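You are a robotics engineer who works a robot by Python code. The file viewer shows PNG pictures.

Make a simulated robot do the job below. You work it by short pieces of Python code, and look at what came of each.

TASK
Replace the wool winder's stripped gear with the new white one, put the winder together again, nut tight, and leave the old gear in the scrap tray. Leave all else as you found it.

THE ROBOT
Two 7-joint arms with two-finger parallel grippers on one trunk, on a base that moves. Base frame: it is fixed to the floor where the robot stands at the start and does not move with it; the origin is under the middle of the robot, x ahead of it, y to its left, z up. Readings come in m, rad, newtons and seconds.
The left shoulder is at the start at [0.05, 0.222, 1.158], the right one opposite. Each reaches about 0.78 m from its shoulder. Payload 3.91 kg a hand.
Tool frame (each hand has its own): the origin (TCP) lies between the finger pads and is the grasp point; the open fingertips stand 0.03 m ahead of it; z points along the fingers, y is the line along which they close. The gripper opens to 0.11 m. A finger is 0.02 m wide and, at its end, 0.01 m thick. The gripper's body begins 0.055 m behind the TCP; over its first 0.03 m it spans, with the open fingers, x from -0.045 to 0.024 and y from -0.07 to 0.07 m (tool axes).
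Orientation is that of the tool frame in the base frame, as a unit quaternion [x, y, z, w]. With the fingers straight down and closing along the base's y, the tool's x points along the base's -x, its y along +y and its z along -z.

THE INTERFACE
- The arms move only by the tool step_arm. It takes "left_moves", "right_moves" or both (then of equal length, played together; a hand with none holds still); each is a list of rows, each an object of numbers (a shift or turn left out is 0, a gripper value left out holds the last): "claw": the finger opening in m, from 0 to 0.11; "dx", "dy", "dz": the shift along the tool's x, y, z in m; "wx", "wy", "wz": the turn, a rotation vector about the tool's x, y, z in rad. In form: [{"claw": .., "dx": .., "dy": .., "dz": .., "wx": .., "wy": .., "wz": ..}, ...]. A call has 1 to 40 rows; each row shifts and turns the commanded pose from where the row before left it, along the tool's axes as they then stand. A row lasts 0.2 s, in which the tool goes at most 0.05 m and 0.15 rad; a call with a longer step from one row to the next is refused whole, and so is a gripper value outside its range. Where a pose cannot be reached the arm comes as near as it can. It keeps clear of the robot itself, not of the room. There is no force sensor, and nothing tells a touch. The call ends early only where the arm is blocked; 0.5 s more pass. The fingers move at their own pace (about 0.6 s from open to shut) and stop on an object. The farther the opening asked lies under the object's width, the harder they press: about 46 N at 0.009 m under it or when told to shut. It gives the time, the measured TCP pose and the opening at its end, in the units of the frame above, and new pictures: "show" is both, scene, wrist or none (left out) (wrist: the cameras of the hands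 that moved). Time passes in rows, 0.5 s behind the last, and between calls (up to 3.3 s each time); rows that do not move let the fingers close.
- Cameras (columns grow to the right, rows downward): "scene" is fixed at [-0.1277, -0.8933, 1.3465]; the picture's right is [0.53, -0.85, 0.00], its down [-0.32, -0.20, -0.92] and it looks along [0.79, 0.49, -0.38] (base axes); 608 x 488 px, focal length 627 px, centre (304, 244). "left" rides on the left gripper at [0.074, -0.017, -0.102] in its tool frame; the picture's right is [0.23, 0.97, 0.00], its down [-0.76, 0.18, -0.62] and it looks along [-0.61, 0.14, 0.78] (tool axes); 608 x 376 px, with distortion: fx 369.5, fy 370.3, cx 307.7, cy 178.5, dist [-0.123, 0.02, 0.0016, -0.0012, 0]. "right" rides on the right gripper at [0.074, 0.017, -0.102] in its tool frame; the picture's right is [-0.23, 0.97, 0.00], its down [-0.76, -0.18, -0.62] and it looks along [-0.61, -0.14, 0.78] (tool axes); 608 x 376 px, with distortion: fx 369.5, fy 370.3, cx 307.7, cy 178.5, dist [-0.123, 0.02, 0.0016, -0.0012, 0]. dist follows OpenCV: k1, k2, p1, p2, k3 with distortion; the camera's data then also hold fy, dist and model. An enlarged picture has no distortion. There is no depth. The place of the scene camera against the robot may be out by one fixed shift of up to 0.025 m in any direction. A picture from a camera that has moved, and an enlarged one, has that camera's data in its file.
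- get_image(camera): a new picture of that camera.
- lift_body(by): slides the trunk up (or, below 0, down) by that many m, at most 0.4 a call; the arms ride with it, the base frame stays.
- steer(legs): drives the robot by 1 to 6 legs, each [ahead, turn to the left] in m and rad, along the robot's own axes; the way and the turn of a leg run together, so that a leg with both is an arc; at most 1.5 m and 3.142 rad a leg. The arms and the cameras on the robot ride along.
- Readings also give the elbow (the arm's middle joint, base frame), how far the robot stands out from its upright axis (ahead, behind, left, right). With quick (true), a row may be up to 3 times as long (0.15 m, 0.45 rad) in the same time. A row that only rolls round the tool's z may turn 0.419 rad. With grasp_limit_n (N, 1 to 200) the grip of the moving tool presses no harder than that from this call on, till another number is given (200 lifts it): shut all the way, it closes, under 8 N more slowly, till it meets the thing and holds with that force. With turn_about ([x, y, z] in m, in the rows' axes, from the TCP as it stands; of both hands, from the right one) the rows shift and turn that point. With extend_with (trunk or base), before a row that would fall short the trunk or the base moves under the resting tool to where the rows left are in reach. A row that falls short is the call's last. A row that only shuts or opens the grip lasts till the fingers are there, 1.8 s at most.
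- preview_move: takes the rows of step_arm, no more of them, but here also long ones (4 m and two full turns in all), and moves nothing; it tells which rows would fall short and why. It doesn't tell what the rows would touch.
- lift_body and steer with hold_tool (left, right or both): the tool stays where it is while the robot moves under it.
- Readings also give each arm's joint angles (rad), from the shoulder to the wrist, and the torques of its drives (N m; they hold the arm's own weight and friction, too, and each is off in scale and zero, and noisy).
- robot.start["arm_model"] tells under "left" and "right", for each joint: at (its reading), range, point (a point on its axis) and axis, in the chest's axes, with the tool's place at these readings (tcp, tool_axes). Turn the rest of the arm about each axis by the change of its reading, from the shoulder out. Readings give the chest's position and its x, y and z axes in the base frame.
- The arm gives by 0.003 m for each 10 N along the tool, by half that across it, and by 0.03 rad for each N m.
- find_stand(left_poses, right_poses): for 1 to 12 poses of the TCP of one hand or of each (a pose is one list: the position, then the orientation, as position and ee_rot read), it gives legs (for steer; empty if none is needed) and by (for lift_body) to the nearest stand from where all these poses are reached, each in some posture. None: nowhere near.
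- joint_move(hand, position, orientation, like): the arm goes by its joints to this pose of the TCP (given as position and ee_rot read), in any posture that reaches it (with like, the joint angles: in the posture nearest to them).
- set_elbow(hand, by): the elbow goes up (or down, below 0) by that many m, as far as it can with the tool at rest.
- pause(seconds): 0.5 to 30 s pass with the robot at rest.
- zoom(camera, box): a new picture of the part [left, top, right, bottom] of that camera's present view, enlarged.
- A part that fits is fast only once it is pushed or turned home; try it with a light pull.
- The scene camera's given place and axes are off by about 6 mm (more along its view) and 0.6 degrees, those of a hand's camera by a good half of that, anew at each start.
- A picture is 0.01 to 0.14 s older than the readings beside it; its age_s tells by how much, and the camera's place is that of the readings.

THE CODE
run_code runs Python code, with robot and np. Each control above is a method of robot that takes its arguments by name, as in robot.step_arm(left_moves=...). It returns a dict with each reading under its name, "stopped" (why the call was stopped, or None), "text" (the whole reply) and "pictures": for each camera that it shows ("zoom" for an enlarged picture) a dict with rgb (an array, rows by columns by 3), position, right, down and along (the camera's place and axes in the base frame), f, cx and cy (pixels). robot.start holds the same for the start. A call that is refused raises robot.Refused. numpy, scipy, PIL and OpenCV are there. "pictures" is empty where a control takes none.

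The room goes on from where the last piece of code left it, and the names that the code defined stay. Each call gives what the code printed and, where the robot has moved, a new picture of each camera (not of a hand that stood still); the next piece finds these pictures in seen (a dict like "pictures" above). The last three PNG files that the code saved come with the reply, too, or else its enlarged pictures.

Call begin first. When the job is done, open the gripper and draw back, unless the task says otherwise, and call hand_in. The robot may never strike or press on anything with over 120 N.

Request:
begin()

```text
The code runs in /workdir/runs/start0.
clock: 0.0
left_position: [0.446, 0.0078, 1.0764]
left_ee_rot: [-0.001, 1.0, 0.0, -0.001]
left_finger_gap: 0.1101
left_joint angles: [1.915, 0.229, -1.67, 1.459, -1.237, 1.59, -1.925]
left_joint torques: [14.41, 0.4, 5.99, -2.41, -0.08, -0.11, 0.15]
left_elbow: [0.3287, 0.2714, 1.2547]
right_position: [0.264, -0.3627, 1.0943]
right_ee_rot: [0.0, 1.0, -0.001, 0.0]
right_finger_gap: 0.1101
right_joint angles: [0.778, 1.723, -0.326, 2.264, -1.182, 1.845, -2.477]
right_joint torques: [2.9, 4.59, 5.88, -1.4, 0.01, 0.0, -0.04]
right_elbow: [0.0379, -0.519, 1.1969]
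trunk travel left (down, up): [-0.4, 0.082]
robot x, y, heading: [0.0009, 0.0025, -0.003]
stands out: [0.491, 0.293, 0.331, 0.585]
chest position: [-0.0005, 0.0008, 1.1584]
chest axes: [[1.0, 0.0, 0.0], [0.0, 1.0, 0.0], [0.0, 0.0, 1.0]]
at 0 s; pictures: scene, right, left
```

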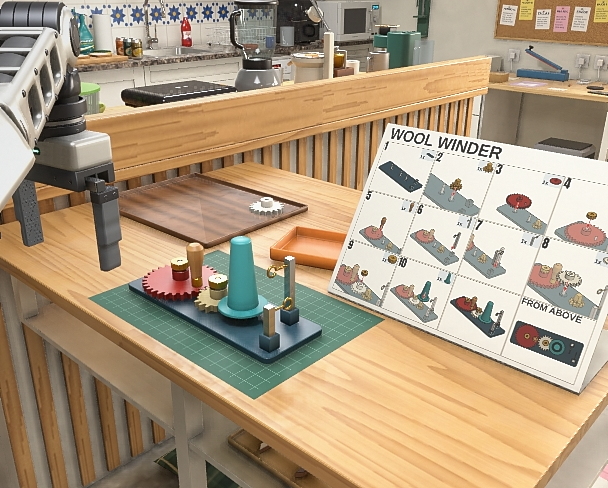

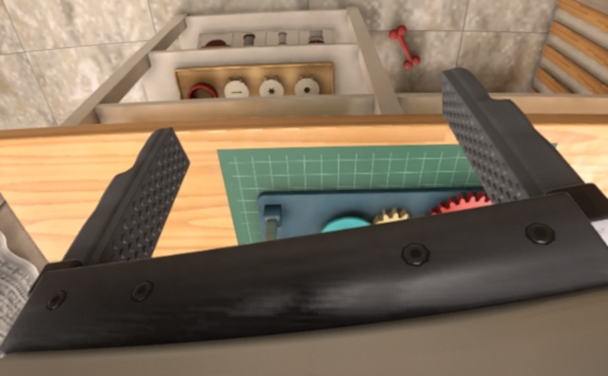

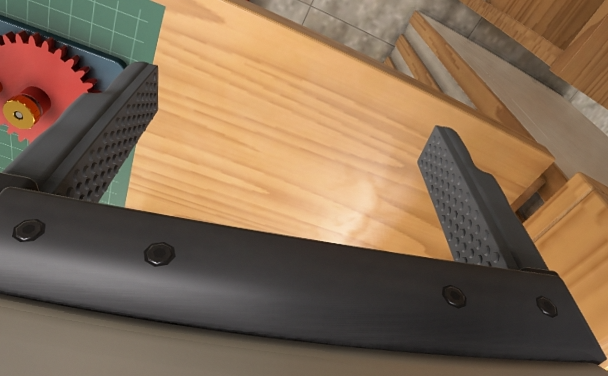

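```python
from PIL import Image
def save(p,name):
    Image.fromarray(p['rgb']).save(name)
def z(cam,box,name):
    r=robot.zoom(camera=cam,box=box)
    p=r['pictures']['zoom']; save(p,name); return p
print(robot.start.keys())
z('scene',[320,110,608,400],'a.png')
z('scene',[110,210,350,380],'b.png')
z('scene',[100,160,380,290],'c.png')
print({k:v for k,v in robot.start['pictures']['scene'].items() if k!='rgb'})
print(robot.start['arm_model'])
```

```text
dict_keys(['stopped', 'text', 'clock', 'left_position', 'left_ee_rot', 'left_finger_gap', 'left_joint angles', 'left_joint torques', 'left_elbow', 'right_position', 'right_ee_rot', 'right_finger_gap', 'right_joint angles', 'right_joint torques', 'right_elbow', 'trunk travel left (down, up)', 'robot x, y, heading', 'stands out', 'chest position', 'chest axes', 'pictures', 'arm_model'])
{'position': array([-0.1277, -0.8933,  1.3465]), 'right': array([ 0.5262, -0.8503,  0.    ]), 'down': array([-0.3238, -0.2004, -0.9247]), 'along': array([ 0.7863,  0.4866, -0.3808]), 'f': 627.4, 'cx': 304.0, 'cy': 244.0, 'age_s': 0.033}
{'left': {'at': [1.91375, 0.22951, -1.6708, 1.4591, -1.23691, 1.5893, -1.92475], 'range': [[-1.15192, 2.96706], [-0.40143, 2.56563], [-2.56563, 2.56563], [0.03491, 2.51327], [-2.86234, 2.86234], [-2.00713, 2.00713], [-3.00197, 3.00197]], 'point': [[0.05, 0.1578, 0.0], [0.05, 0.2222, 0.0], [0.1319, 0.2425, 0.0292], [0.3279, 0.2706, 0.0971], [0.3775, 0.1908, 0.1054], [0.4456, 0.0072, 0.1091], [0.4456, 0.0072, 0.0541]], 'axis': [[0.0, -1.0, 0.0], [-0.3363, 0.0, 0.9417], [-0.9171, -0.2275, -0.3275], [0.3133, 0.0972, -0.9447], [-0.3475, 0.9375, -0.0188], [0.9377, 0.3475, -0.0001], [0.0, 0.0003, 1.0]], 'slides': [False, False, False, False, False, False, False], 'tcp': [0.4456, 0.0072, -0.0809], 'tool_axes': [[-1.0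, -0.001, 0.0], [-0.001, 1.0, -0.0003], [0.0, -0.0003, -1.0]]}, 'right': {'at': [0.77877, 1.72299, -0.32568, 2.26387, -1.18246, 1.84411, -2.47645], 'range': [[-1.15192, 2.96706], [-0.40143, 2.56563], [-2.56563, 2.56563], [0.03491, 2.51327], [-2.86234, 2.86234], [-2.00713, 2.00713], [-3.00197, 3.00197]], 'point': [[0.05, -0.1578, 0.0], [0.05, -0.2222, 0.0], [0.0405, -0.3105, 0.0096], [0.0362, -0.5174, 0.0409], [0.1159, -0.4784, 0.0731], [0.2643, -0.3621, 0.1259], [0.2643, -0.3621, 0.0709]], 'axis': [[0.0, -1.0, 0.0], [-0.7118, 0.0, -0.7024], [-0.1065, -0.9884, 0.1079], [-0.43, 0.1436, 0.8913], [0.7578, 0.5941, 0.2698], [-0.6171, 0.7869, 0.0003], [-0.0003, 0.0002, -1.0]], 'slides': [False, False, False, False, False, False, False], 'tcp': [0.2642, -0.3621, -0.0641], 'tool_axes': [[-1.0, 0.0001, 0.0003], [0.0001, 1.0, 0.0002], [-0.0003, 0.0002, -1.0]]}}
at 0 s; pictures: a.png, b.png, c.png
```

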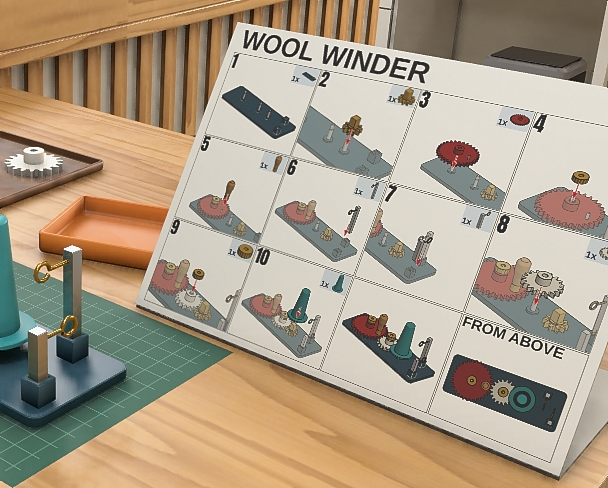

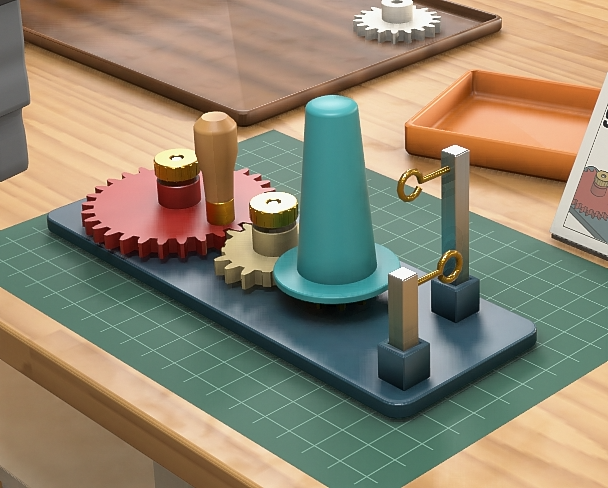

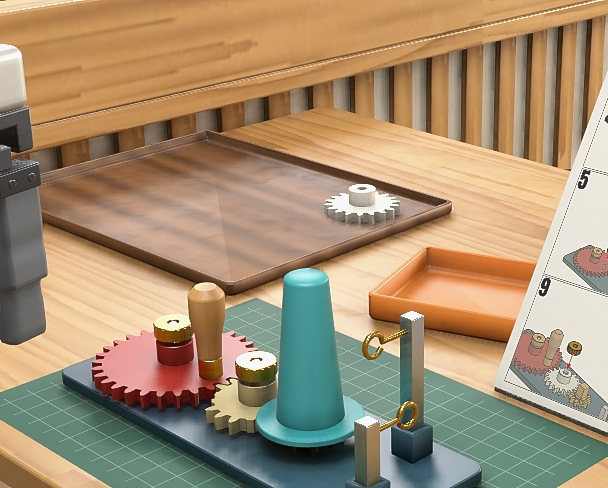

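```python
z('scene',[370,130,500,250],'a.png')
z('scene',[480,140,608,330],'b.png')
z('scene',[325,230,470,340],'c.png')
```

```text
at 0 s; pictures: a.png, b.png, c.png
```

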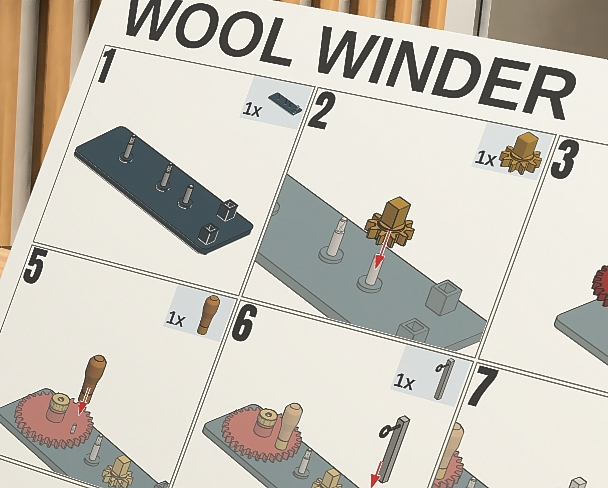

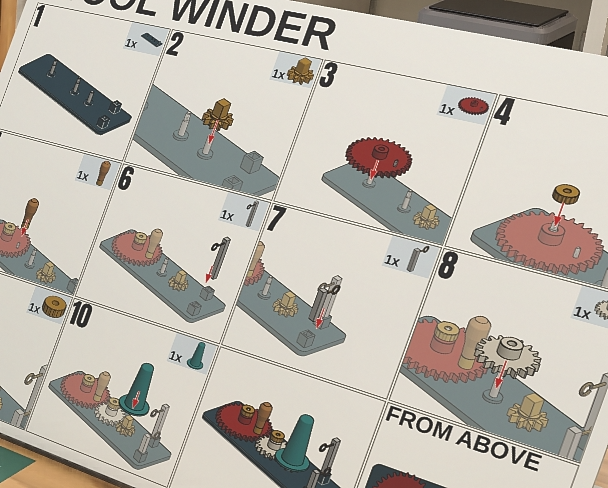

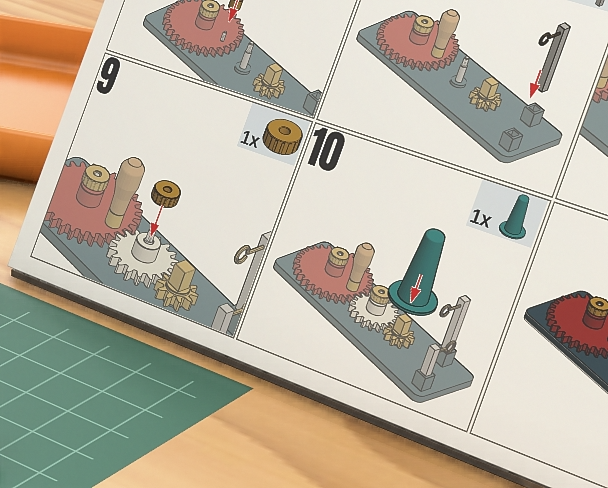

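```python
z('scene',[440,280,608,380],'a.png')
z('scene',[170,240,280,330],'b.png')
z('scene',[235,180,300,230],'c.png')
```

```text
at 0 s; pictures: a.png, b.png, c.png
```

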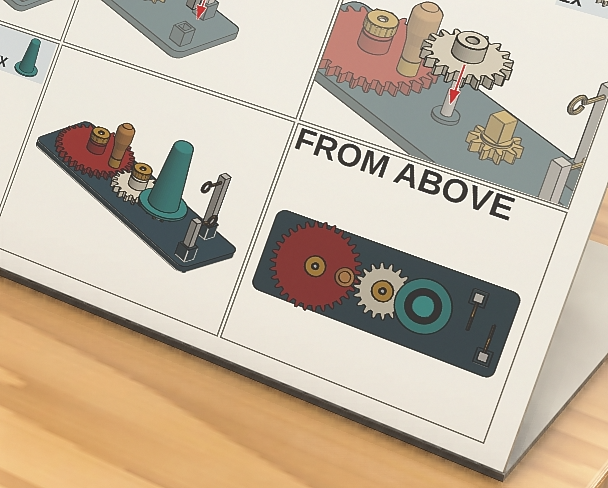

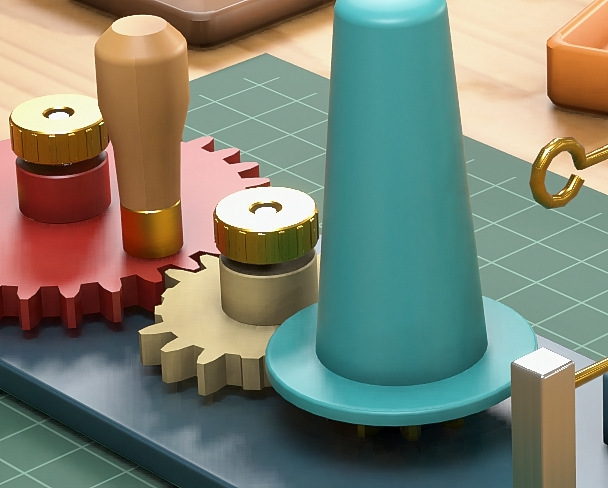

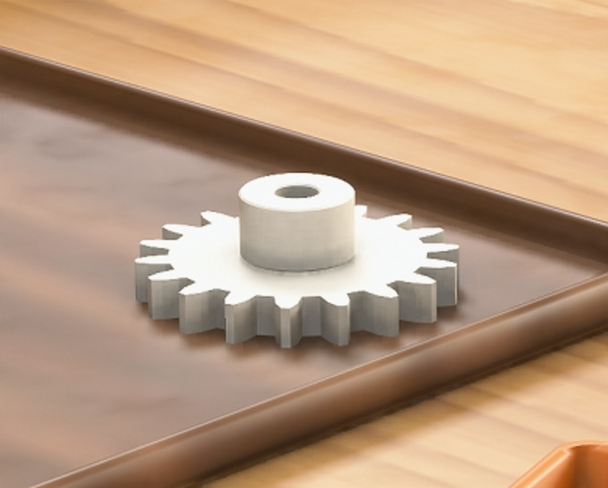

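```python
import cv2
from scipy.spatial.transform import Rotation as Rot
np.set_printoptions(precision=4,suppress=True)
def ray(p,u,v):
    if 'dist' in p and p['dist'] is not None:
        K=np.array([[p['f'],0,p['cx']],[0,p.get('fy',p['f']),p['cy']],[0,0,1]])
        x,y=cv2.undistortPoints(np.array([[[u,v]]],float),K,np.array(p['dist'],float))[0,0]
    else:
        x=(u-p['cx'])/p['f']; y=(v-p['cy'])/p.get('fy',p['f'])
    d=x*np.array(p['right'])+y*np.array(p['down'])+np.array(p['along'])
    return np.array(p['position']),d/np.linalg.norm(d)
def tri(*rays):
    A=np.zeros((3,3));b=np.zeros(3)
    for o,d in rays:
        M=np.eye(3)-np.outer(d,d);A+=M;b+=M@o
    X=np.linalg.solve(A,b)
    return X,[round(float(np.linalg.norm(np.cross(X-o,d))),4) for o,d in rays]
def onz(p,u,v,zz):
    o,d=ray(p,u,v);return o+d*(zz-o[2])/d[2]
def proj(p,X):
    X=np.atleast_2d(X)-np.array(p['position'])
    c=np.stack([X@np.array(p['right']),X@np.array(p['down']),X@np.array(p['along'])],1)
    K=np.array([[p['f'],0,p['cx']],[0,p.get('fy',p['f']),p['cy']],[0,0,1]])
    dist=np.array(p['dist'],float) if p.get('dist') is not None else np.zeros(5)
    return cv2.projectPoints(c,np.zeros(3),np.zeros(3),K,dist)[0][:,0]
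S=robot.start['pictures']
print({k:v for k,v in S['left'].items() if k!='rgb'})
print(tri(ray(S['scene'],179.5,261),ray(S['left'],18,115)))
print(tri(ray(S['scene'],255,399),ray(S['right'],218,150)))
print(tri(ray(S['scene'],89,298),ray(S['right'],558,144),))
pz=z('scene',[170,240,280,330],'b.png');print({k:v for k,v in pz.items() if k!='rgb'})
print(robot.start['text'])
```

```text
{'position': array([ 0.3703, -0.0093,  1.1784]), 'right': array([-0.2283,  0.9736,  0.0008]), 'down': array([0.7608, 0.1779, 0.624 ]), 'along': array([ 0.6075,  0.1431, -0.7814]), 'f': 369.5, 'cx': 307.7, 'cy': 178.5, 'fy': 370.3, 'dist': array([-0.123 ,  0.02  ,  0.0016, -0.0012,  0.    ]), 'model': 'radial', 'age_s': 0.026}
(array([ 0.565 , -0.2191,  0.9223]), [0.0059, 0.0059])
(array([ 0.3913, -0.4958,  0.8644]), [0.0053, 0.0053])
(array([ 0.4465, -0.1346,  0.8869]), [0.0022, 0.0022])
{'position': array([-0.1277, -0.8933,  1.3465]), 'right': array([ 0.5262, -0.8503,  0.    ]), 'down': array([-0.3238, -0.2004, -0.9247]), 'along': array([ 0.7863,  0.4866, -0.3808]), 'f': 3401.8, 'cx': 732.4, 'cy': 21.7, 'age_s': 0.033}
clock: 0.0
left_position: [0.446, 0.0078, 1.0764]
left_ee_rot: [-0.001, 1.0, 0.0, -0.001]
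left_finger_gap: 0.1101
left_joint angles: [1.915, 0.229, -1.67, 1.459, -1.237, 1.59, -1.925]
left_joint torques: [14.41, 0.4, 5.99, -2.41, -0.08, -0.11, 0.15]
left_elbow: [0.3287, 0.2714, 1.2547]
right_position: [0.264, -0.3627, 1.0943]
right_ee_rot: [0.0, 1.0, -0.001, 0.0]
right_finger_gap: 0.1101
right_joint angles: [0.778, 1.723, -0.326, 2.264, -1.182, 1.845, -2.477]
right_joint torques: [2.9, 4.59, 5.88, -1.4, 0.01, 0.0, -0.04]
right_elbow: [0.0379, -0.519, 1.1969]
trunk travel left (down, up): [-0.4, 0.082]
robot x, y, heading: [0.0009, 0.0025, -0.003]
stands out: [0.491, 0.293, 0.331, 0.585]
chest position: [-0.0005, 0.0008, 1.1584]
chest axes: [[1.0, 0.0, 0.0], [0.0, 1.0, 0.0], [0.0, 0.0, 1.0]]
at 0 s; pictures: b.png
```

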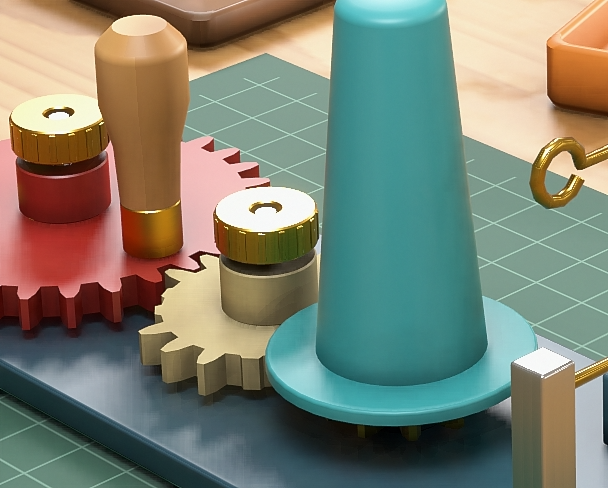

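```python
sc=S['scene']
for n,(u,v),zz in [('matA',(255,399),.87),('matB',(89,298),.87),('matC',(384,319),.87),('matD',(218,250),.87),('rednut',(179.5,261),.925),('nut',(218.5,278),.925),('conebase',(244,306),.905),('conetop',(241,239),1.0),('white',(267,207),.885),('trayO1',(271,246),.89),('trayO2',(297,227),.89),('trayO3',(335,260),.89),('br1',(205,235),.88),('br2',(307,208),.88),('br3',(194,173),.88),('sheet1',(328,292),.87),('sheet2',(578,394),.87),('post1',(290,322),.885),('post2',(269,348),.885)]:
    print(n,onz(sc,u,v,zz))
```

```text
matA [ 0.3926 -0.4995  0.87  ]
matB [ 0.4706 -0.1059  0.87  ]
matC [ 0.6624 -0.5498  0.87  ]
matD [ 0.7419 -0.158   0.87  ]
rednut [ 0.5714 -0.2183  0.925 ]
nut [ 0.5541 -0.3146  0.925 ]
conebase [ 0.5305 -0.3808  0.905 ]
conetop [ 0.5553 -0.3611  1.    ]
white [ 0.9676 -0.1174  0.885 ]
trayO1 [ 0.7735 -0.262   0.89  ]
trayO2 [ 0.885  -0.2497  0.89  ]
trayO3 [ 0.78   -0.3972  0.89  ]
br1 [ 0.7708 -0.1017  0.88  ]
br2 [ 1.0215 -0.1901  0.88  ]
br3 [1.1066 0.2188 0.88  ]
sheet1 [ 0.6972 -0.4303  0.87  ]
sheet2 [ 0.6154 -0.84    0.87  ]
post1 [ 0.5559 -0.4459  0.885 ]
post2 [ 0.48   -0.4605  0.885 ]
at 0 s; pictures: none, as the robot has not moved
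```

```python
ST={'r':robot.start}
def upd(r):
    ST['r']=r
    if r.get('stopped'): print('STOPPED:',r['stopped'])
    return r
def pose(h):
    r=ST['r'];return np.array(r[h+'_position'],float),Rot.from_quat(r[h+'_ee_rot'])
R0=Rot.from_quat([0,1,0,0])
def RD(yaw=0,tilt=0):
    # fingers down, yaw about base z (deg); tilt about tool y
    return Rot.from_euler('z',yaw,degrees=True)*R0*Rot.from_euler('y',tilt,degrees=True)
def mkrows(p0,R_0,p1,R1,claw=None,v=0.04,w=0.13,n=None):
    rv=(R_0.inv()*R1).as_rotvec()
    if n is None: n=int(max(1,np.ceil(np.linalg.norm(p1-p0)/v-1e-9),np.ceil(np.linalg.norm(rv)/w-1e-9)))
    rows=[];Rc=R_0
    for i in range(n):
        d=Rc.inv().apply((p1-p0)/n);q=rv/n
        row=dict(dx=float(d[0]),dy=float(d[1]),dz=float(d[2]),wx=float(q[0]),wy=float(q[1]),wz=float(q[2]))
        if claw is not None: row['claw']=float(claw)
        rows.append(row);Rc=Rc*Rot.from_rotvec(q)
    return rows
def step(h,rows,**k):
    r=None
    for i in range(0,len(rows),40):
        r=upd(robot.step_arm(**{h+'_moves':rows[i:i+40]},**k))
        if r.get('stopped'):break
    return r
def goto(h,p=None,R=None,claw=None,v=0.04,w=0.13,**k):
    p0,R_0=pose(h)
    p=p0 if p is None else np.array(p,float);R=R_0 if R is None else R
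    r=step(h,mkrows(p0,R_0,p,R,claw,v,w),**k)
    p1,R1=pose(h)
    print(h,'at',p1,'err',(p1-p)*1000,'rot err',np.degrees((R1*R.inv()).as_rotvec()).round(2),'gap',r[h+'_finger_gap'],'q',r[h+'_joint angles'])
    return r
def prev(h,p,R):
    p0,R_0=pose(h)
    r=robot.preview_move(**{h+'_moves':mkrows(p0,R_0,np.array(p,float),R)});print(r['text']);return r
def img(c):
    return robot.get_image(camera=c)['pictures'][c]
prev('right',[0.42,-0.33,1.18],RD(0))
prev('left',[0.55,0.0,1.2],RD(0))
print(robot.find_stand(left_poses=[[0.96,-0.12,0.90,0,1,0,0]])['text'])
print(robot.find_stand(right_poses=[[0.55,-0.315,0.93,0,1,0,0],[0.54,-0.37,1.1,0,1,0,0]])['text'])
```

```text
every row is in reach
left hand would fall short: row 5 (row 5: the arm is stretched; short by 0.01 m and 0.0 rad; the last pose is in reach with the trunk moved by 0.05 m; with extend_with the robot looks for a place from which the rows are in reach)
legs: [[0.0, 0.244], [0.3092, 0.0], [0.0, -1.815]]
by: -0.2
legs: [[0.075, 0.0]]
by: 0.0
at 0 s; pictures: scene
```

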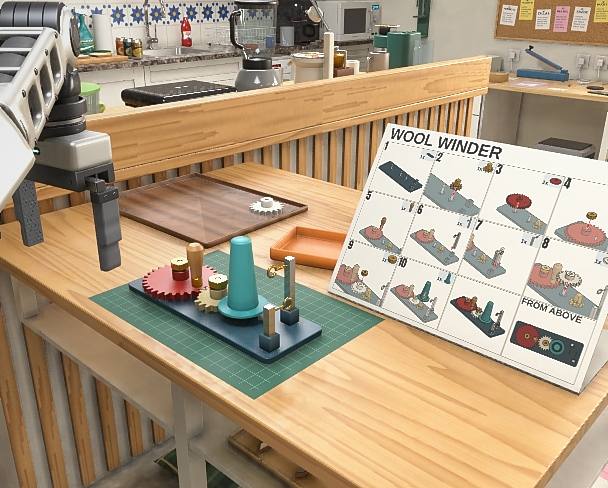

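```python
goto('right',[0.40,-0.33,1.2],RD(0))
goto('left',[0.50,-0.02,1.22],RD(0,-15))
```

```text
right at [ 0.3997 -0.3291  1.1976] err [-0.3  0.9 -2.4] rot err [ 0.23 -0.11  0.  ] gap 0.1101 q [-0.311, 2.334, 0.545, 1.632, -0.843, 1.625, -2.728]
left at [ 0.4997 -0.0207  1.2202] err [-0.3 -0.7  0.2] rot err [0.33 0.05 0.16] gap 0.1101 q [2.124, 0.024, -1.588, 1.028, -1.318, 1.716, -2.122]
at 4 s; pictures: scene, right, left
```

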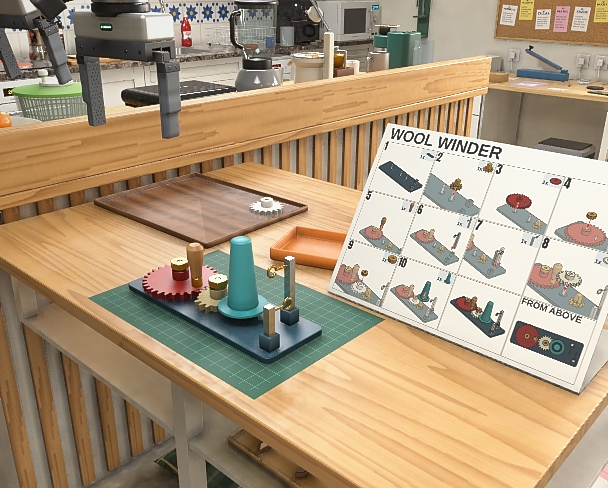

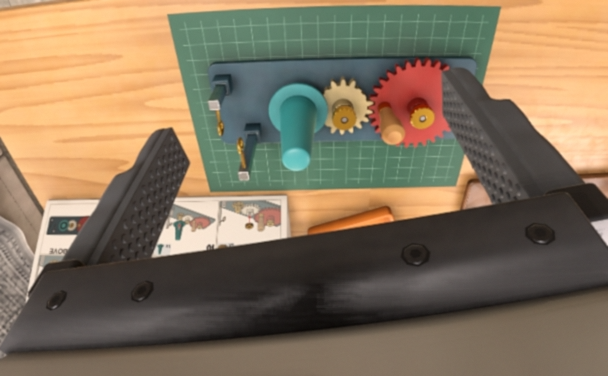

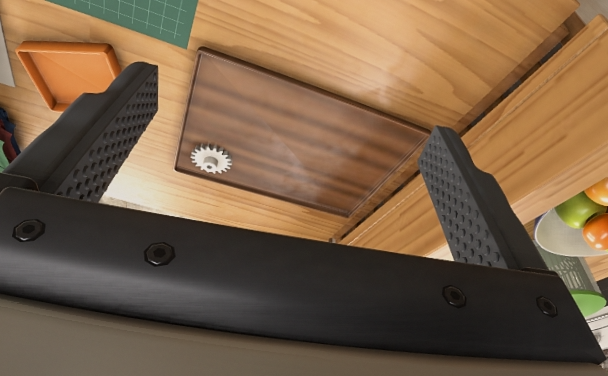

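```python
V1=dict(seen)
pr1=z('right',[250,50,450,174],'a.png')
pl1=z('left',[170,125,260,181],'b.png')
ps1=z('scene',[235,180,300,230],'c.png')
sc=seen['scene']
print('nut',tri(ray(sc,218.5,278),ray(seen['right'],344,119)))
print('rednut',tri(ray(sc,179.5,261),ray(seen['right'],422,118)))
print('white',tri(ray(sc,267,200),ray(seen['left'],210,164)))
print('matA',tri(ray(sc,255,399),ray(seen['right'],168,14)))
print('matB',tri(ray(sc,89,298),ray(seen['right'],500,7)))
print('matC',tri(ray(sc,384,319),ray(seen['right'],210,192)))
print('cone',tri(ray(sc,241,239),ray(seen['right'],296,159)))
```

```text
nut (array([ 0.5426, -0.3206,  0.9293]), [0.0033, 0.0033])
rednut (array([ 0.5564, -0.2316,  0.9333]), [0.0009, 0.0009])
white (array([ 0.9553, -0.1207,  0.8981]), [0.0085, 0.0085])
matA (array([ 0.395 , -0.494 ,  0.8644]), [0.0032, 0.0032])
matB (array([ 0.4627, -0.1204,  0.8778]), [0.0024, 0.0024])
matC (array([ 0.6589, -0.5481,  0.8673]), [0.0046, 0.0046])
cone (array([ 0.5328, -0.3736,  1.007 ]), [0.0049, 0.0049])
at 4 s; pictures: a.png, b.png, c.png
```

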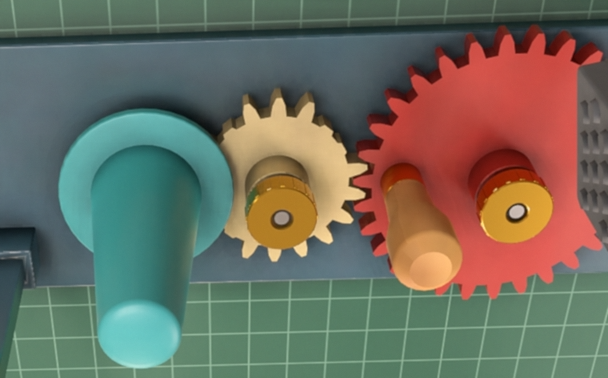

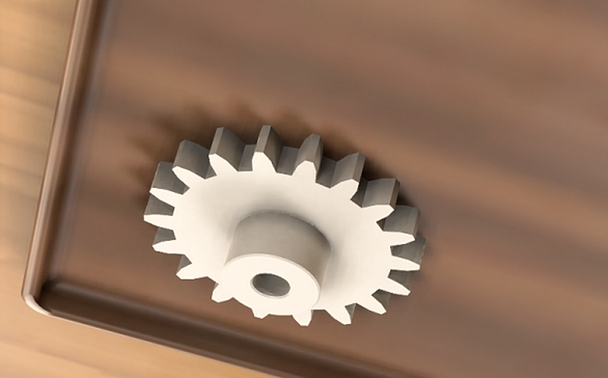

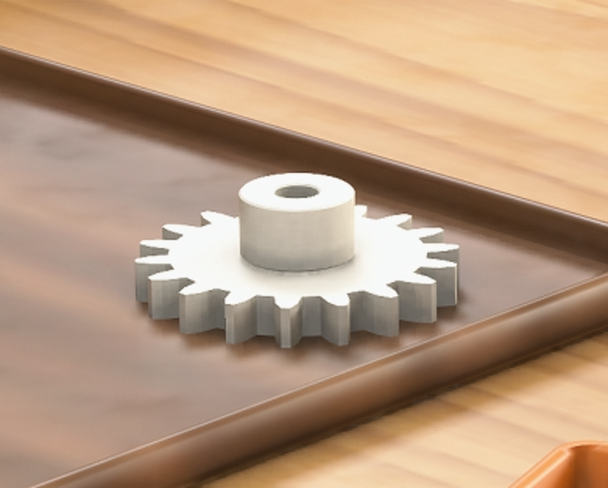

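```python
goto('left',[0.33,0.05,1.2],RD(0,40))
goto('right',[0.52,-0.33,1.2],RD(0,-15))
z('right',[200,30,420,166],'a.png')
```

```text
left at [0.33   0.05   1.2011] err [0.  0.  1.1] rot err [-0.58 -0.23  0.09] gap 0.1101 q [2.077, 0.312, -1.674, 1.389, -0.436, 1.977, -1.869]
right at [ 0.5222 -0.3303  1.2015] err [ 2.2 -0.3  1.5] rot err [-0.11  0.3  -0.01] gap 0.1101 q [-0.681, 2.391, 0.876, 1.286, -1.08, 1.492, -2.786]
at 7 s; pictures: scene, right, left, a.png
```

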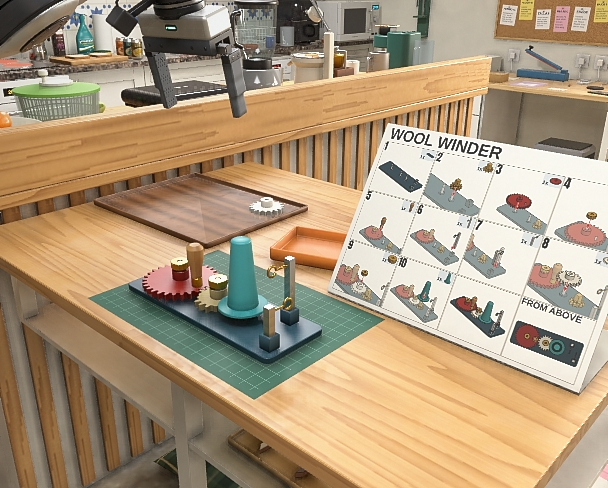

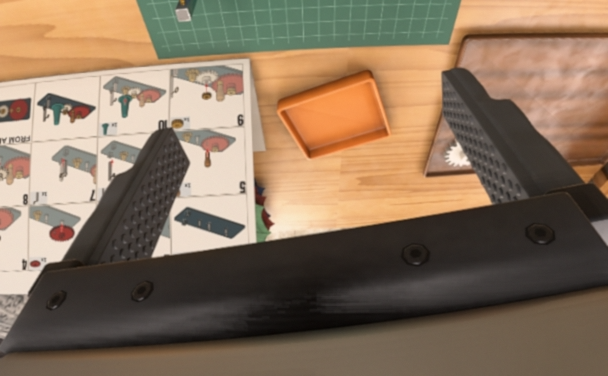

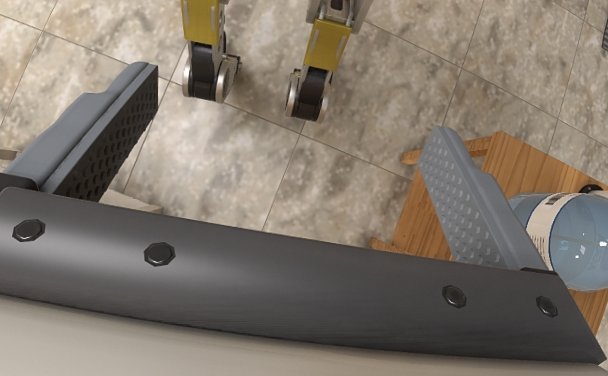

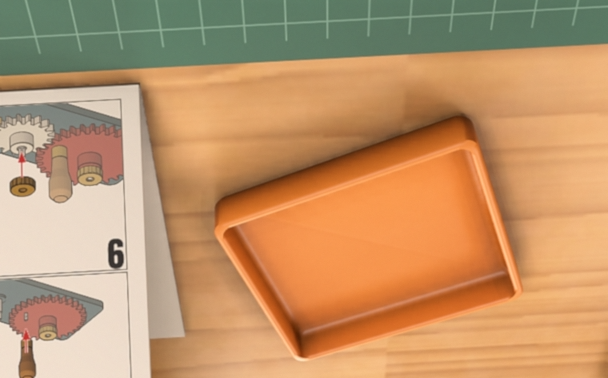

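```python
V2=dict(seen)
pl=seen['left'];pr=seen['right'];sc=seen['scene']
for n,(u,v),zz in [('w1',(203,98),0.05),('w2',(304,118),0.05),('stool',(500,131),0.45),('stool foot',(405,156),0.0),('stoolfoot2',(375,245),0.0),('leg',(110,192),0),('jug',(530,230),0.7)]:
    print(n,onz(pl,u,v,zz))
print('table edge',onz(V1['right'],0,18,.87),onz(S['right'],0,130,.87),onz(S['right'],440,117,.87),onz(S['left'],215,0,.87),onz(S['left'],553,153,.87))
for n,(u,v) in [('t1',(277,109)),('t2',(372,76)),('t3',(389,135)),('t4',(308,158))]:
    print(n,onz(pr,u,v,.89))
print(tri(ray(pr,372,76),ray(sc,271,246)),tri(ray(pr,389,135),ray(sc,297,227)))
print(ST['r']['text'])
goto('left',[0.25,0.1,1.2],RD(0,55))
```

```text
w1 [ 0.0904 -0.2034  0.05  ]
w2 [0.0905 0.1499 0.05  ]
stool [0.0899 0.6385 0.45  ]
stool foot [0.1436 0.5583 0.    ]
stoolfoot2 [0.4927 0.5007 0.    ]
leg [ 0.4648 -0.4695  0.    ]
jug [0.3372 0.5672 0.7   ]
table edge [ 0.3342 -0.693   0.87  ] [ 0.2967 -0.7218  0.87  ] [ 0.3952 -0.2568  0.87  ] [ 0.4507 -0.0656  0.87  ] [0.5157 0.2955 0.87  ]
t1 [ 0.7661 -0.4123  0.89  ]
t2 [ 0.7432 -0.2755  0.89  ]
t3 [ 0.8648 -0.2591  0.89  ]
t4 [ 0.8834 -0.3937  0.89  ]
(array([ 0.739 , -0.2799,  0.9027]), [0.0059, 0.0059]) (array([ 0.8609, -0.2618,  0.8976]), [0.0037, 0.0037])
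clock: 7.0
left_position: [0.3301, 0.0499, 1.2008]
left_ee_rot: [0.002, 0.941, -0.004, -0.339]
left_finger_gap: 0.1101
left_joint angles: [2.077, 0.312, -1.674, 1.389, -0.438, 1.977, -1.869]
left_joint torques: [12.84, 0.57, 5.47, -2.81, 0.47, -0.01, 0.15]
left_elbow: [0.304, 0.2944, 1.298]
right_position: [0.5222, -0.3303, 1.2015]
right_ee_rot: [0.0, 0.992, -0.001, 0.128]
right_finger_gap: 0.1101
right_joint angles: [-0.681, 2.391, 0.876, 1.286, -1.08, 1.492, -2.786]
right_joint torques: [9.43, 3.11, 6.17, -2.2, -0.18, -0.25, -0.02]
right_elbow: [0.2039, -0.4149, 1.3262]
right joints allow a turn about the tool's z of: [5.934, -0.175]
trunk travel left (down, up): [-0.4, 0.082]
robot x, y, heading: [0.0009, 0.0025, -0.003]
stands out: [0.551, 0.293, 0.358, 0.485]
chest position: [0.0005, -0.0008, 1.157]
chest axes: [[1.0, 0.0, 0.0001], [0.0, 1.0, -0.0001], [-0.0001, 0.0001, 1.0]]
left at [0.2507 0.0976 1.1987] err [ 0.7 -2.4 -1.3] rot err [0.15 0.18 0.05] gap 0.1101 q [2.066, 0.541, -1.695, 1.752, -0.187, 1.911, -1.737]
at 8 s; pictures: scene, left
```

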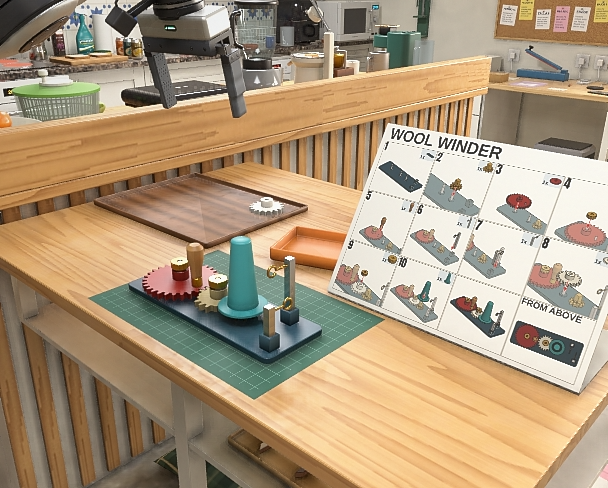

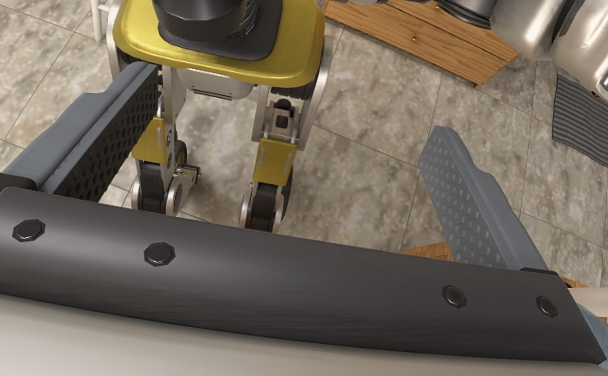

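```python
pA=seen['left']
goto('left',[0.36,0.0,1.15],RD(0,68))
```

```text
left at [0.323  0.0366 1.1684] err [-37.   36.6  18.4] rot err [ 0.1  -4.4  -0.06] gap 0.1101 q [2.136, 0.148, -2.138, 1.311, 0.009, 2.014, -2.126]
at 9 s; pictures: scene, left
```

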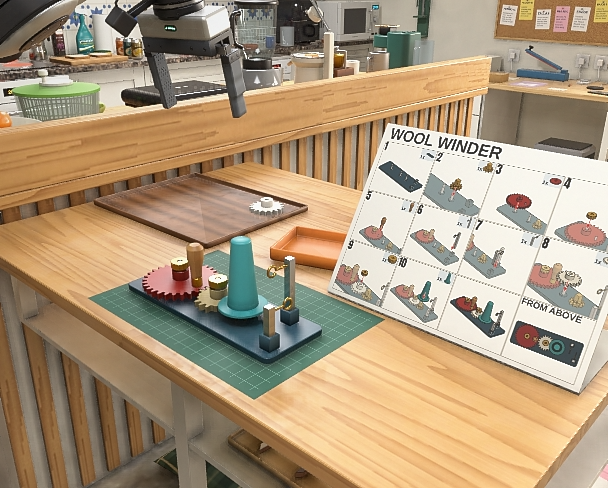

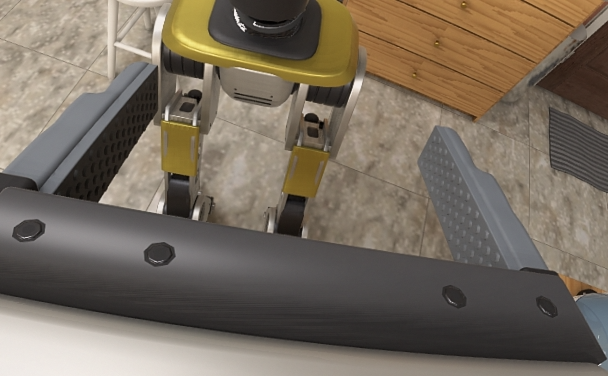

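```python
pB=seen['left']
print(pA['position'],pB['position'])
print('plate L corner',tri(ray(pA,310,83),ray(pB,347,82)))
print('shin top R',tri(ray(pA,260,141),ray(pB,294,148)))
print('shin bottom',tri(ray(pA,254,179),ray(pB,284,192)))
print('dark plate corner',tri(ray(pA,266,58),ray(pB,306,58)))
print('vent',tri(ray(pA,207,93),ray(pB,253,99)))
goto('left',[0.33,0.2,1.2],RD(0,0))
print(ST['r']['text'])
```

```text
[0.2914 0.081  1.3178] [0.3785 0.0207 1.2806]
plate L corner (array([0.0041, 0.1344, 0.8585]), [0.002, 0.002])
shin top R (array([0.0511, 0.0817, 0.7155]), [0.0, 0.0])
shin bottom (array([0.0891, 0.0847, 0.6034]), [0.001, 0.001])
dark plate corner (array([-0.0123,  0.0662,  0.8716]), [0.002, 0.002])
vent (array([ 0.0351, -0.0048,  0.816 ]), [0.0042, 0.0042])
left at [0.327  0.2004 1.2002] err [-3.   0.4  0.2] rot err [ 0.   -0.23  0.23] gap 0.1101 q [2.674, 0.827, -2.073, 1.955, -0.803, 1.674, -2.159]
clock: 11.7
left_position: [0.327, 0.2004, 1.2002]
left_ee_rot: [-0.002, 1.0, 0.0, 0.002]
left_finger_gap: 0.1101
left_joint angles: [2.674, 0.827, -2.073, 1.955, -0.803, 1.674, -2.159]
left_joint torques: [8.23, -2.07, 4.47, -4.85, 0.01, -0.23, 0.14]
left_elbow: [0.1545, 0.4275, 1.3459]
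right_position: [0.5216, -0.3308, 1.2006]
right_ee_rot: [0.0, 0.992, 0.0, 0.129]
right_finger_gap: 0.1101
right_joint angles: [-0.677, 2.386, 0.874, 1.295, -1.082, 1.487, -2.782]
right_joint torques: [9.29, 3.3, 6.2, -2.34, -0.12, -0.19, -0.02]
right_elbow: [0.201, -0.4171, 1.3301]
left joints allow a turn about the tool's z of: [1.047, -5.236]
trunk travel left (down, up): [-0.4, 0.082]
robot x, y, heading: [0.0009, 0.0025, -0.003]
stands out: [0.55, 0.293, 0.499, 0.486]
chest position: [0.0007, -0.001, 1.1576]
chest axes: [[1.0, 0.0, -0.0001], [0.0, 1.0, 0.0003], [0.0001, -0.0003, 1.0]]
at 12 s; pictures: scene, left
```

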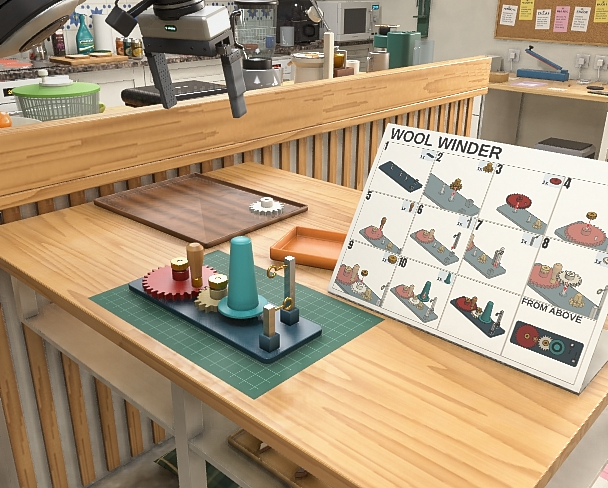

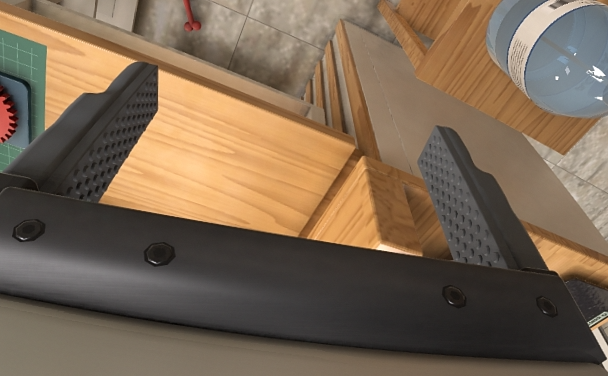

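```python
pC=seen['left']
print('bone',onz(S['right'],395,32,0.02),onz(S['right'],412,63,0.02),onz(pC,192,27,0.02))
print(tri(ray(S['right'],412,63),ray(pC,192,27)))
print('shelf foot',onz(S['right'],358,8,0),onz(S['right'],182,14,0))
print('rail',onz(pC,341,20,0),onz(pC,318,72,0),onz(pC,360,157,1.05))
print('stool', onz(pC,382,3,0), onz(pC,415,78,0.45))
n=np.array([0.98,-0.2]);
print('edge',onz(pC,355,150,.87),onz(pC,0,-8,.87),onz(pC,160,62,.87))
print(tri(ray(pC,358,152),ray(S['left'],555,155)))
goto('left',[0.27,0.12,1.12],RD(-70,22))
```

```text
bone [ 0.5864 -0.1551  0.02  ] [ 0.7012 -0.1097  0.02  ] [ 0.7007 -0.1193  0.02  ]
(array([ 0.6926, -0.1141,  0.0414]), [0.0006, 0.0006])
shelf foot [ 0.494  -0.2569  0.    ] [ 0.3803 -0.7965  0.    ]
rail [0.5697 0.3762 0.    ] [0.7733 0.3462 0.    ] [0.4172 0.2682 1.05  ]
stool [0.4805 0.4944 0.    ] [0.5495 0.5271 0.45  ]
edge [0.5254 0.3177 0.87  ] [ 0.4016 -0.1498  0.87  ] [0.4543 0.0448 0.87  ]
(array([0.5356, 0.3282, 0.8461]), [0.0063, 0.0063])
left at [0.2691 0.1213 1.1184] err [-0.9  1.3 -1.6] rot err [ 0.08  0.51 -0.34] gap 0.1101 q [2.346, 0.452, -1.841, 2.1, -0.815, 1.716, -2.902]
at 14 s; pictures: scene, left
```

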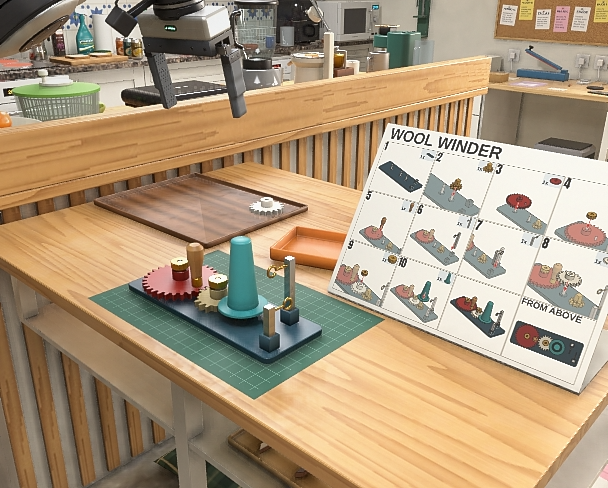

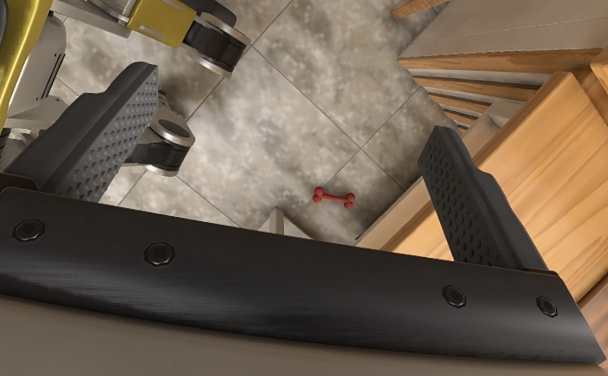

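```python
pD=seen['left']
print('wheel',onz(pD,228,77,0.1),onz(pD,251,42,0.1),onz(pD,175,176,0.1),onz(pD,195,141,0.1))
print('shin',tri(ray(pD,178,47),ray(pB,284,192),ray(pA,254,179)))
print('shin2',tri(ray(pD,196,13),ray(pB,315,197),ray(pA,284,184)))
print('leg',onz(pD,276,207,0))
AM=robot.start['arm_model']
def fk(h,q):
    m=AM[h];T=np.eye(4)
    for i in range(7):
        a=np.array(m['axis'][i]);a/=np.linalg.norm(a);p=np.array(m['point'][i])
        R=Rot.from_rotvec(a*(q[i]-m['at'][i])).as_matrix();Ti=np.eye(4);Ti[:3,:3]=R;Ti[:3,3]=p-R@p;T=T@Ti
    E=np.eye(4);E[:3,:3]=np.array(m['tool_axes']).T;E[:3,3]=m['tcp']
    return T@E
print(fk('left',ST['r']['left_joint angles']),pose('left')[0]-ST['r']['chest position'],pose('left')[1].as_matrix())
for h in ['left']:
    P=np.array(AM[h]['point']);print(np.linalg.norm(P[3]-P[1]),np.linalg.norm(P[5]-P[3]))
print(max(np.linalg.norm((fk('left',[0,0,0,q,0,0,0])@[0,0,-0.19,1])[:3]-[0.05,0.222,0]) for q in np.linspace(0.04,1,30)))
```

```text
wheel [0.1313 0.0469 0.1   ] [0.1394 0.1697 0.1   ] [ 0.1334 -0.3078  0.1   ] [ 0.1369 -0.175   0.1   ]
shin (array([0.0815, 0.0868, 0.5817]), [0.0021, 0.0012, 0.003])
shin2 (array([0.083 , 0.1503, 0.5888]), [0.0026, 0.0017, 0.0042])
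leg [ 0.4836 -0.2703  0.    ]
[[-0.3105  0.9414 -0.1315  0.2698]
 [ 0.8723  0.3372  0.3542  0.1219]
 [ 0.3778 -0.0047 -0.9259 -0.0402]
 [ 0.      0.      0.      1.    ]] [ 0.2685  0.122  -0.0392] [[-0.3087  0.9416 -0.1343]
 [ 0.8726  0.3365  0.3541]
 [ 0.3786 -0.0079 -0.9255]]
0.29832763867935536 0.28875049783506873
0.5870701309162378
at 14 s; pictures: none, as the robot has not moved
```

```python
print('drawers',onz(pB,478,120,0),onz(pB,370,75,0),'white stool',onz(pB,113,75,0),onz(pB,160,60,0))
print(onz(pl1,270,285,0.897),tri(ray(pl1,270,285),ray(V2['right'],463,156)))
goto('left',[0.33,0.16,1.17],RD(0,0))
goto('right',[0.33,-0.22,1.17],RD(0,0))
print(ST['r']['text'])
```

```text
drawers [-0.7222  1.0405  0.    ] [-0.8359  0.4713  0.    ] white stool [-0.5464 -0.622   0.    ] [-0.6675 -0.4613  0.    ]
[ 0.9532 -0.1181  0.897 ] (array([ 0.9844, -0.1229,  0.8708]), [0.0027, 0.0027])
left at [0.3289 0.1613 1.1726] err [-1.1  1.3  2.6] rot err [-0.11 -0.23  0.23] gap 0.1101 q [2.611, 0.728, -2.063, 2.0, -0.803, 1.541, -2.07]
right at [ 0.3307 -0.2188  1.169 ] err [ 0.7  1.2 -1. ] rot err [-0.23 -0.34 -0.11] gap 0.1101 q [-0.398, 2.286, 0.902, 2.028, -0.836, 1.58, -2.22]
clock: 18.3
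left_position: [0.3288, 0.161, 1.1724]
left_ee_rot: [-0.001, 1.0, 0.0, 0.003]
left_finger_gap: 0.1101
left_joint angles: [2.609, 0.728, -2.063, 2.002, -0.805, 1.541, -2.072]
left_joint torques: [9.19, -1.69, 4.38, -4.67, -0.07, -0.11, 0.17]
left_elbow: [0.1777, 0.4064, 1.355]
right_position: [0.3307, -0.2188, 1.169]
right_ee_rot: [0.001, 1.0, -0.002, 0.003]
right_finger_gap: 0.1101
right_joint angles: [-0.398, 2.286, 0.902, 2.028, -0.836, 1.58, -2.22]
right_joint torques: [5.32, 2.39, 5.39, -3.42, 0.08, 0.06, -0.07]
right_elbow: [0.1422, -0.4376, 1.3443]
right joints allow a turn about the tool's z of: [5.411, -0.873]
trunk travel left (down, up): [-0.4, 0.082]
robot x, y, heading: [0.0009, 0.0025, -0.003]
stands out: [0.376, 0.293, 0.476, 0.509]
chest position: [0.0002, 0.0002, 1.1586]
chest axes: [[1.0, 0.0, 0.0], [0.0, 1.0, 0.0001], [0.0, -0.0001, 1.0]]
at 18 s; pictures: scene, right, left
```

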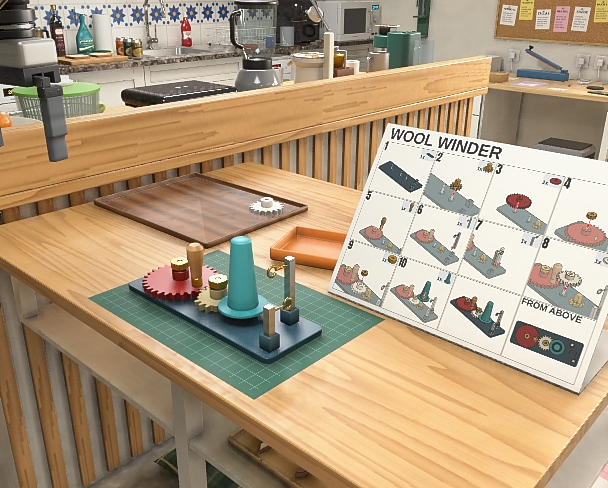

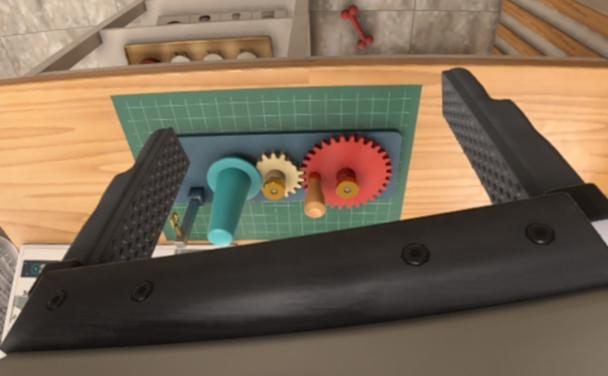

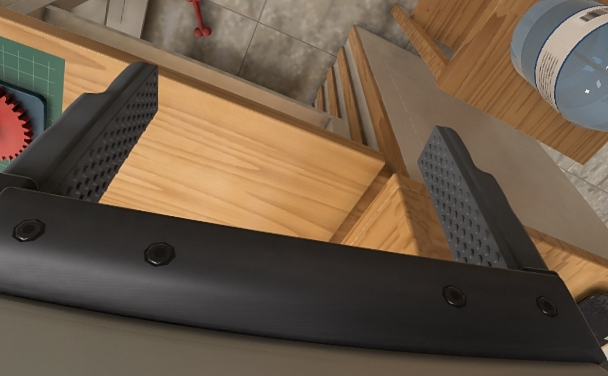

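```python
r=upd(robot.steer(legs=[[0,-0.52],[0.2,0]]));print(r['text'])
```

```text
clock: 21.2
left_position: [0.5421, -0.1243, 1.1709]
left_ee_rot: [0.258, 0.966, -0.003, 0.002]
left_finger_gap: 0.1101
left_joint angles: [2.608, 0.733, -2.061, 2.005, -0.808, 1.538, -2.072]
left_joint torques: [9.2, -2.12, 4.62, -4.75, -0.02, -0.1, 0.16]
left_elbow: [0.5289, 0.168, 1.3568]
right_position: [0.3521, -0.455, 1.1692]
right_ee_rot: [0.259, 0.966, 0.001, -0.001]
right_finger_gap: 0.1101
right_joint angles: [-0.401, 2.283, 0.901, 2.025, -0.831, 1.581, -2.225]
right_joint torques: [5.82, 3.14, 5.58, -3.12, 0.05, 0.04, -0.04]
right_elbow: [0.0767, -0.5511, 1.345]
trunk travel left (down, up): [-0.401, 0.082]
robot x, y, heading: [0.1746, -0.1035, -0.525]
stands out: [0.38, 0.293, 0.477, 0.509]
chest position: [0.1757, -0.0995, 1.1595]
chest axes: [[0.8662, -0.4997, -0.0024], [0.4997, 0.8662, 0.0], [0.0021, -0.0012, 1.0]]
at 21 s; pictures: scene, right, left
```

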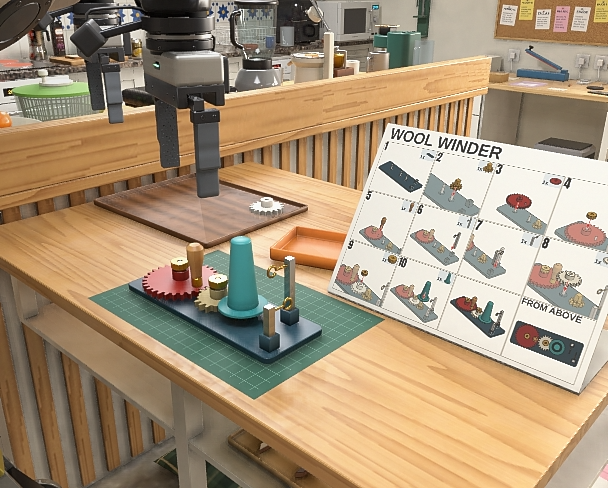

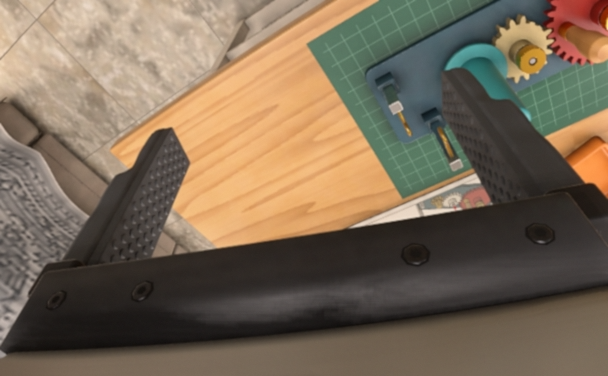

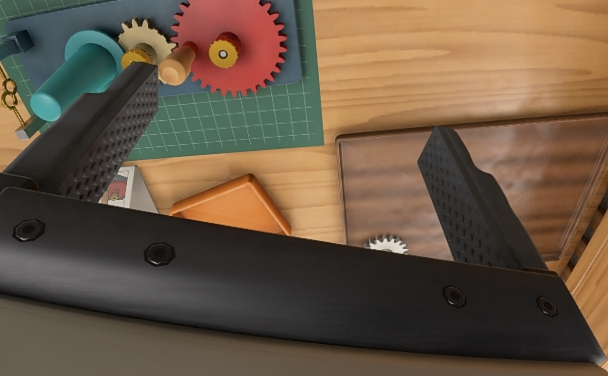

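```python
r=upd(robot.steer(legs=[[0.06,0],[0,-0.18]]));print(r['text'])
prev('left',[0.955,-0.118,0.95],RD(-20,0))
```

```text
STOPPED: stopped in leg 2: the robot was blocked; the commanded pose is now the measured one
clock: 24.2
left_position: [0.5843, -0.145, 1.1716]
left_ee_rot: [0.252, 0.968, -0.003, 0.003]
left_finger_gap: 0.1101
left_joint angles: [2.609, 0.733, -2.061, 2.005, -0.808, 1.536, -2.072]
left_joint torques: [8.78, -2.03, 4.51, -4.81, -0.11, -0.13, 0.15]
left_elbow: [0.5692, 0.1471, 1.3567]
right_position: [0.3976, -0.4754, 1.1698]
right_ee_rot: [0.253, 0.967, 0.0, 0.0]
right_finger_gap: 0.1101
right_joint angles: [-0.4, 2.283, 0.901, 2.026, -0.831, 1.58, -2.225]
right_joint torques: [5.75, 2.69, 5.4, -3.17, 0.02, 0.0, -0.03]
right_elbow: [0.1287, -0.5755, 1.3428]
trunk travel left (down, up): [-0.401, 0.082]
robot x, y, heading: [0.2163, -0.1246, -0.513]
stands out: [0.377, 0.293, 0.477, 0.509]
chest position: [0.2187, -0.124, 1.159]
chest axes: [[0.8726, -0.4884, 0.0], [0.4884, 0.8726, 0.0001], [0.0, 0.0, 1.0]]
stopped in leg 2: the robot was blocked; the commanded pose is now the measured one
left hand would fall short: row 11 (row 11: joint 7 at its end (1 is at the shoulder); short by 0.031 m and 0.017 rad; no clear posture reaches the last pose from here; it does with the base 0.1 m ahead and 0.0 to the left; it does with the tool turned by [0.227, -0.471, 0.0] rad about the base axes; with extend_with the robot looks for a place from which the rows are in reach)
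at 24 s; pictures: scene, right, left
```

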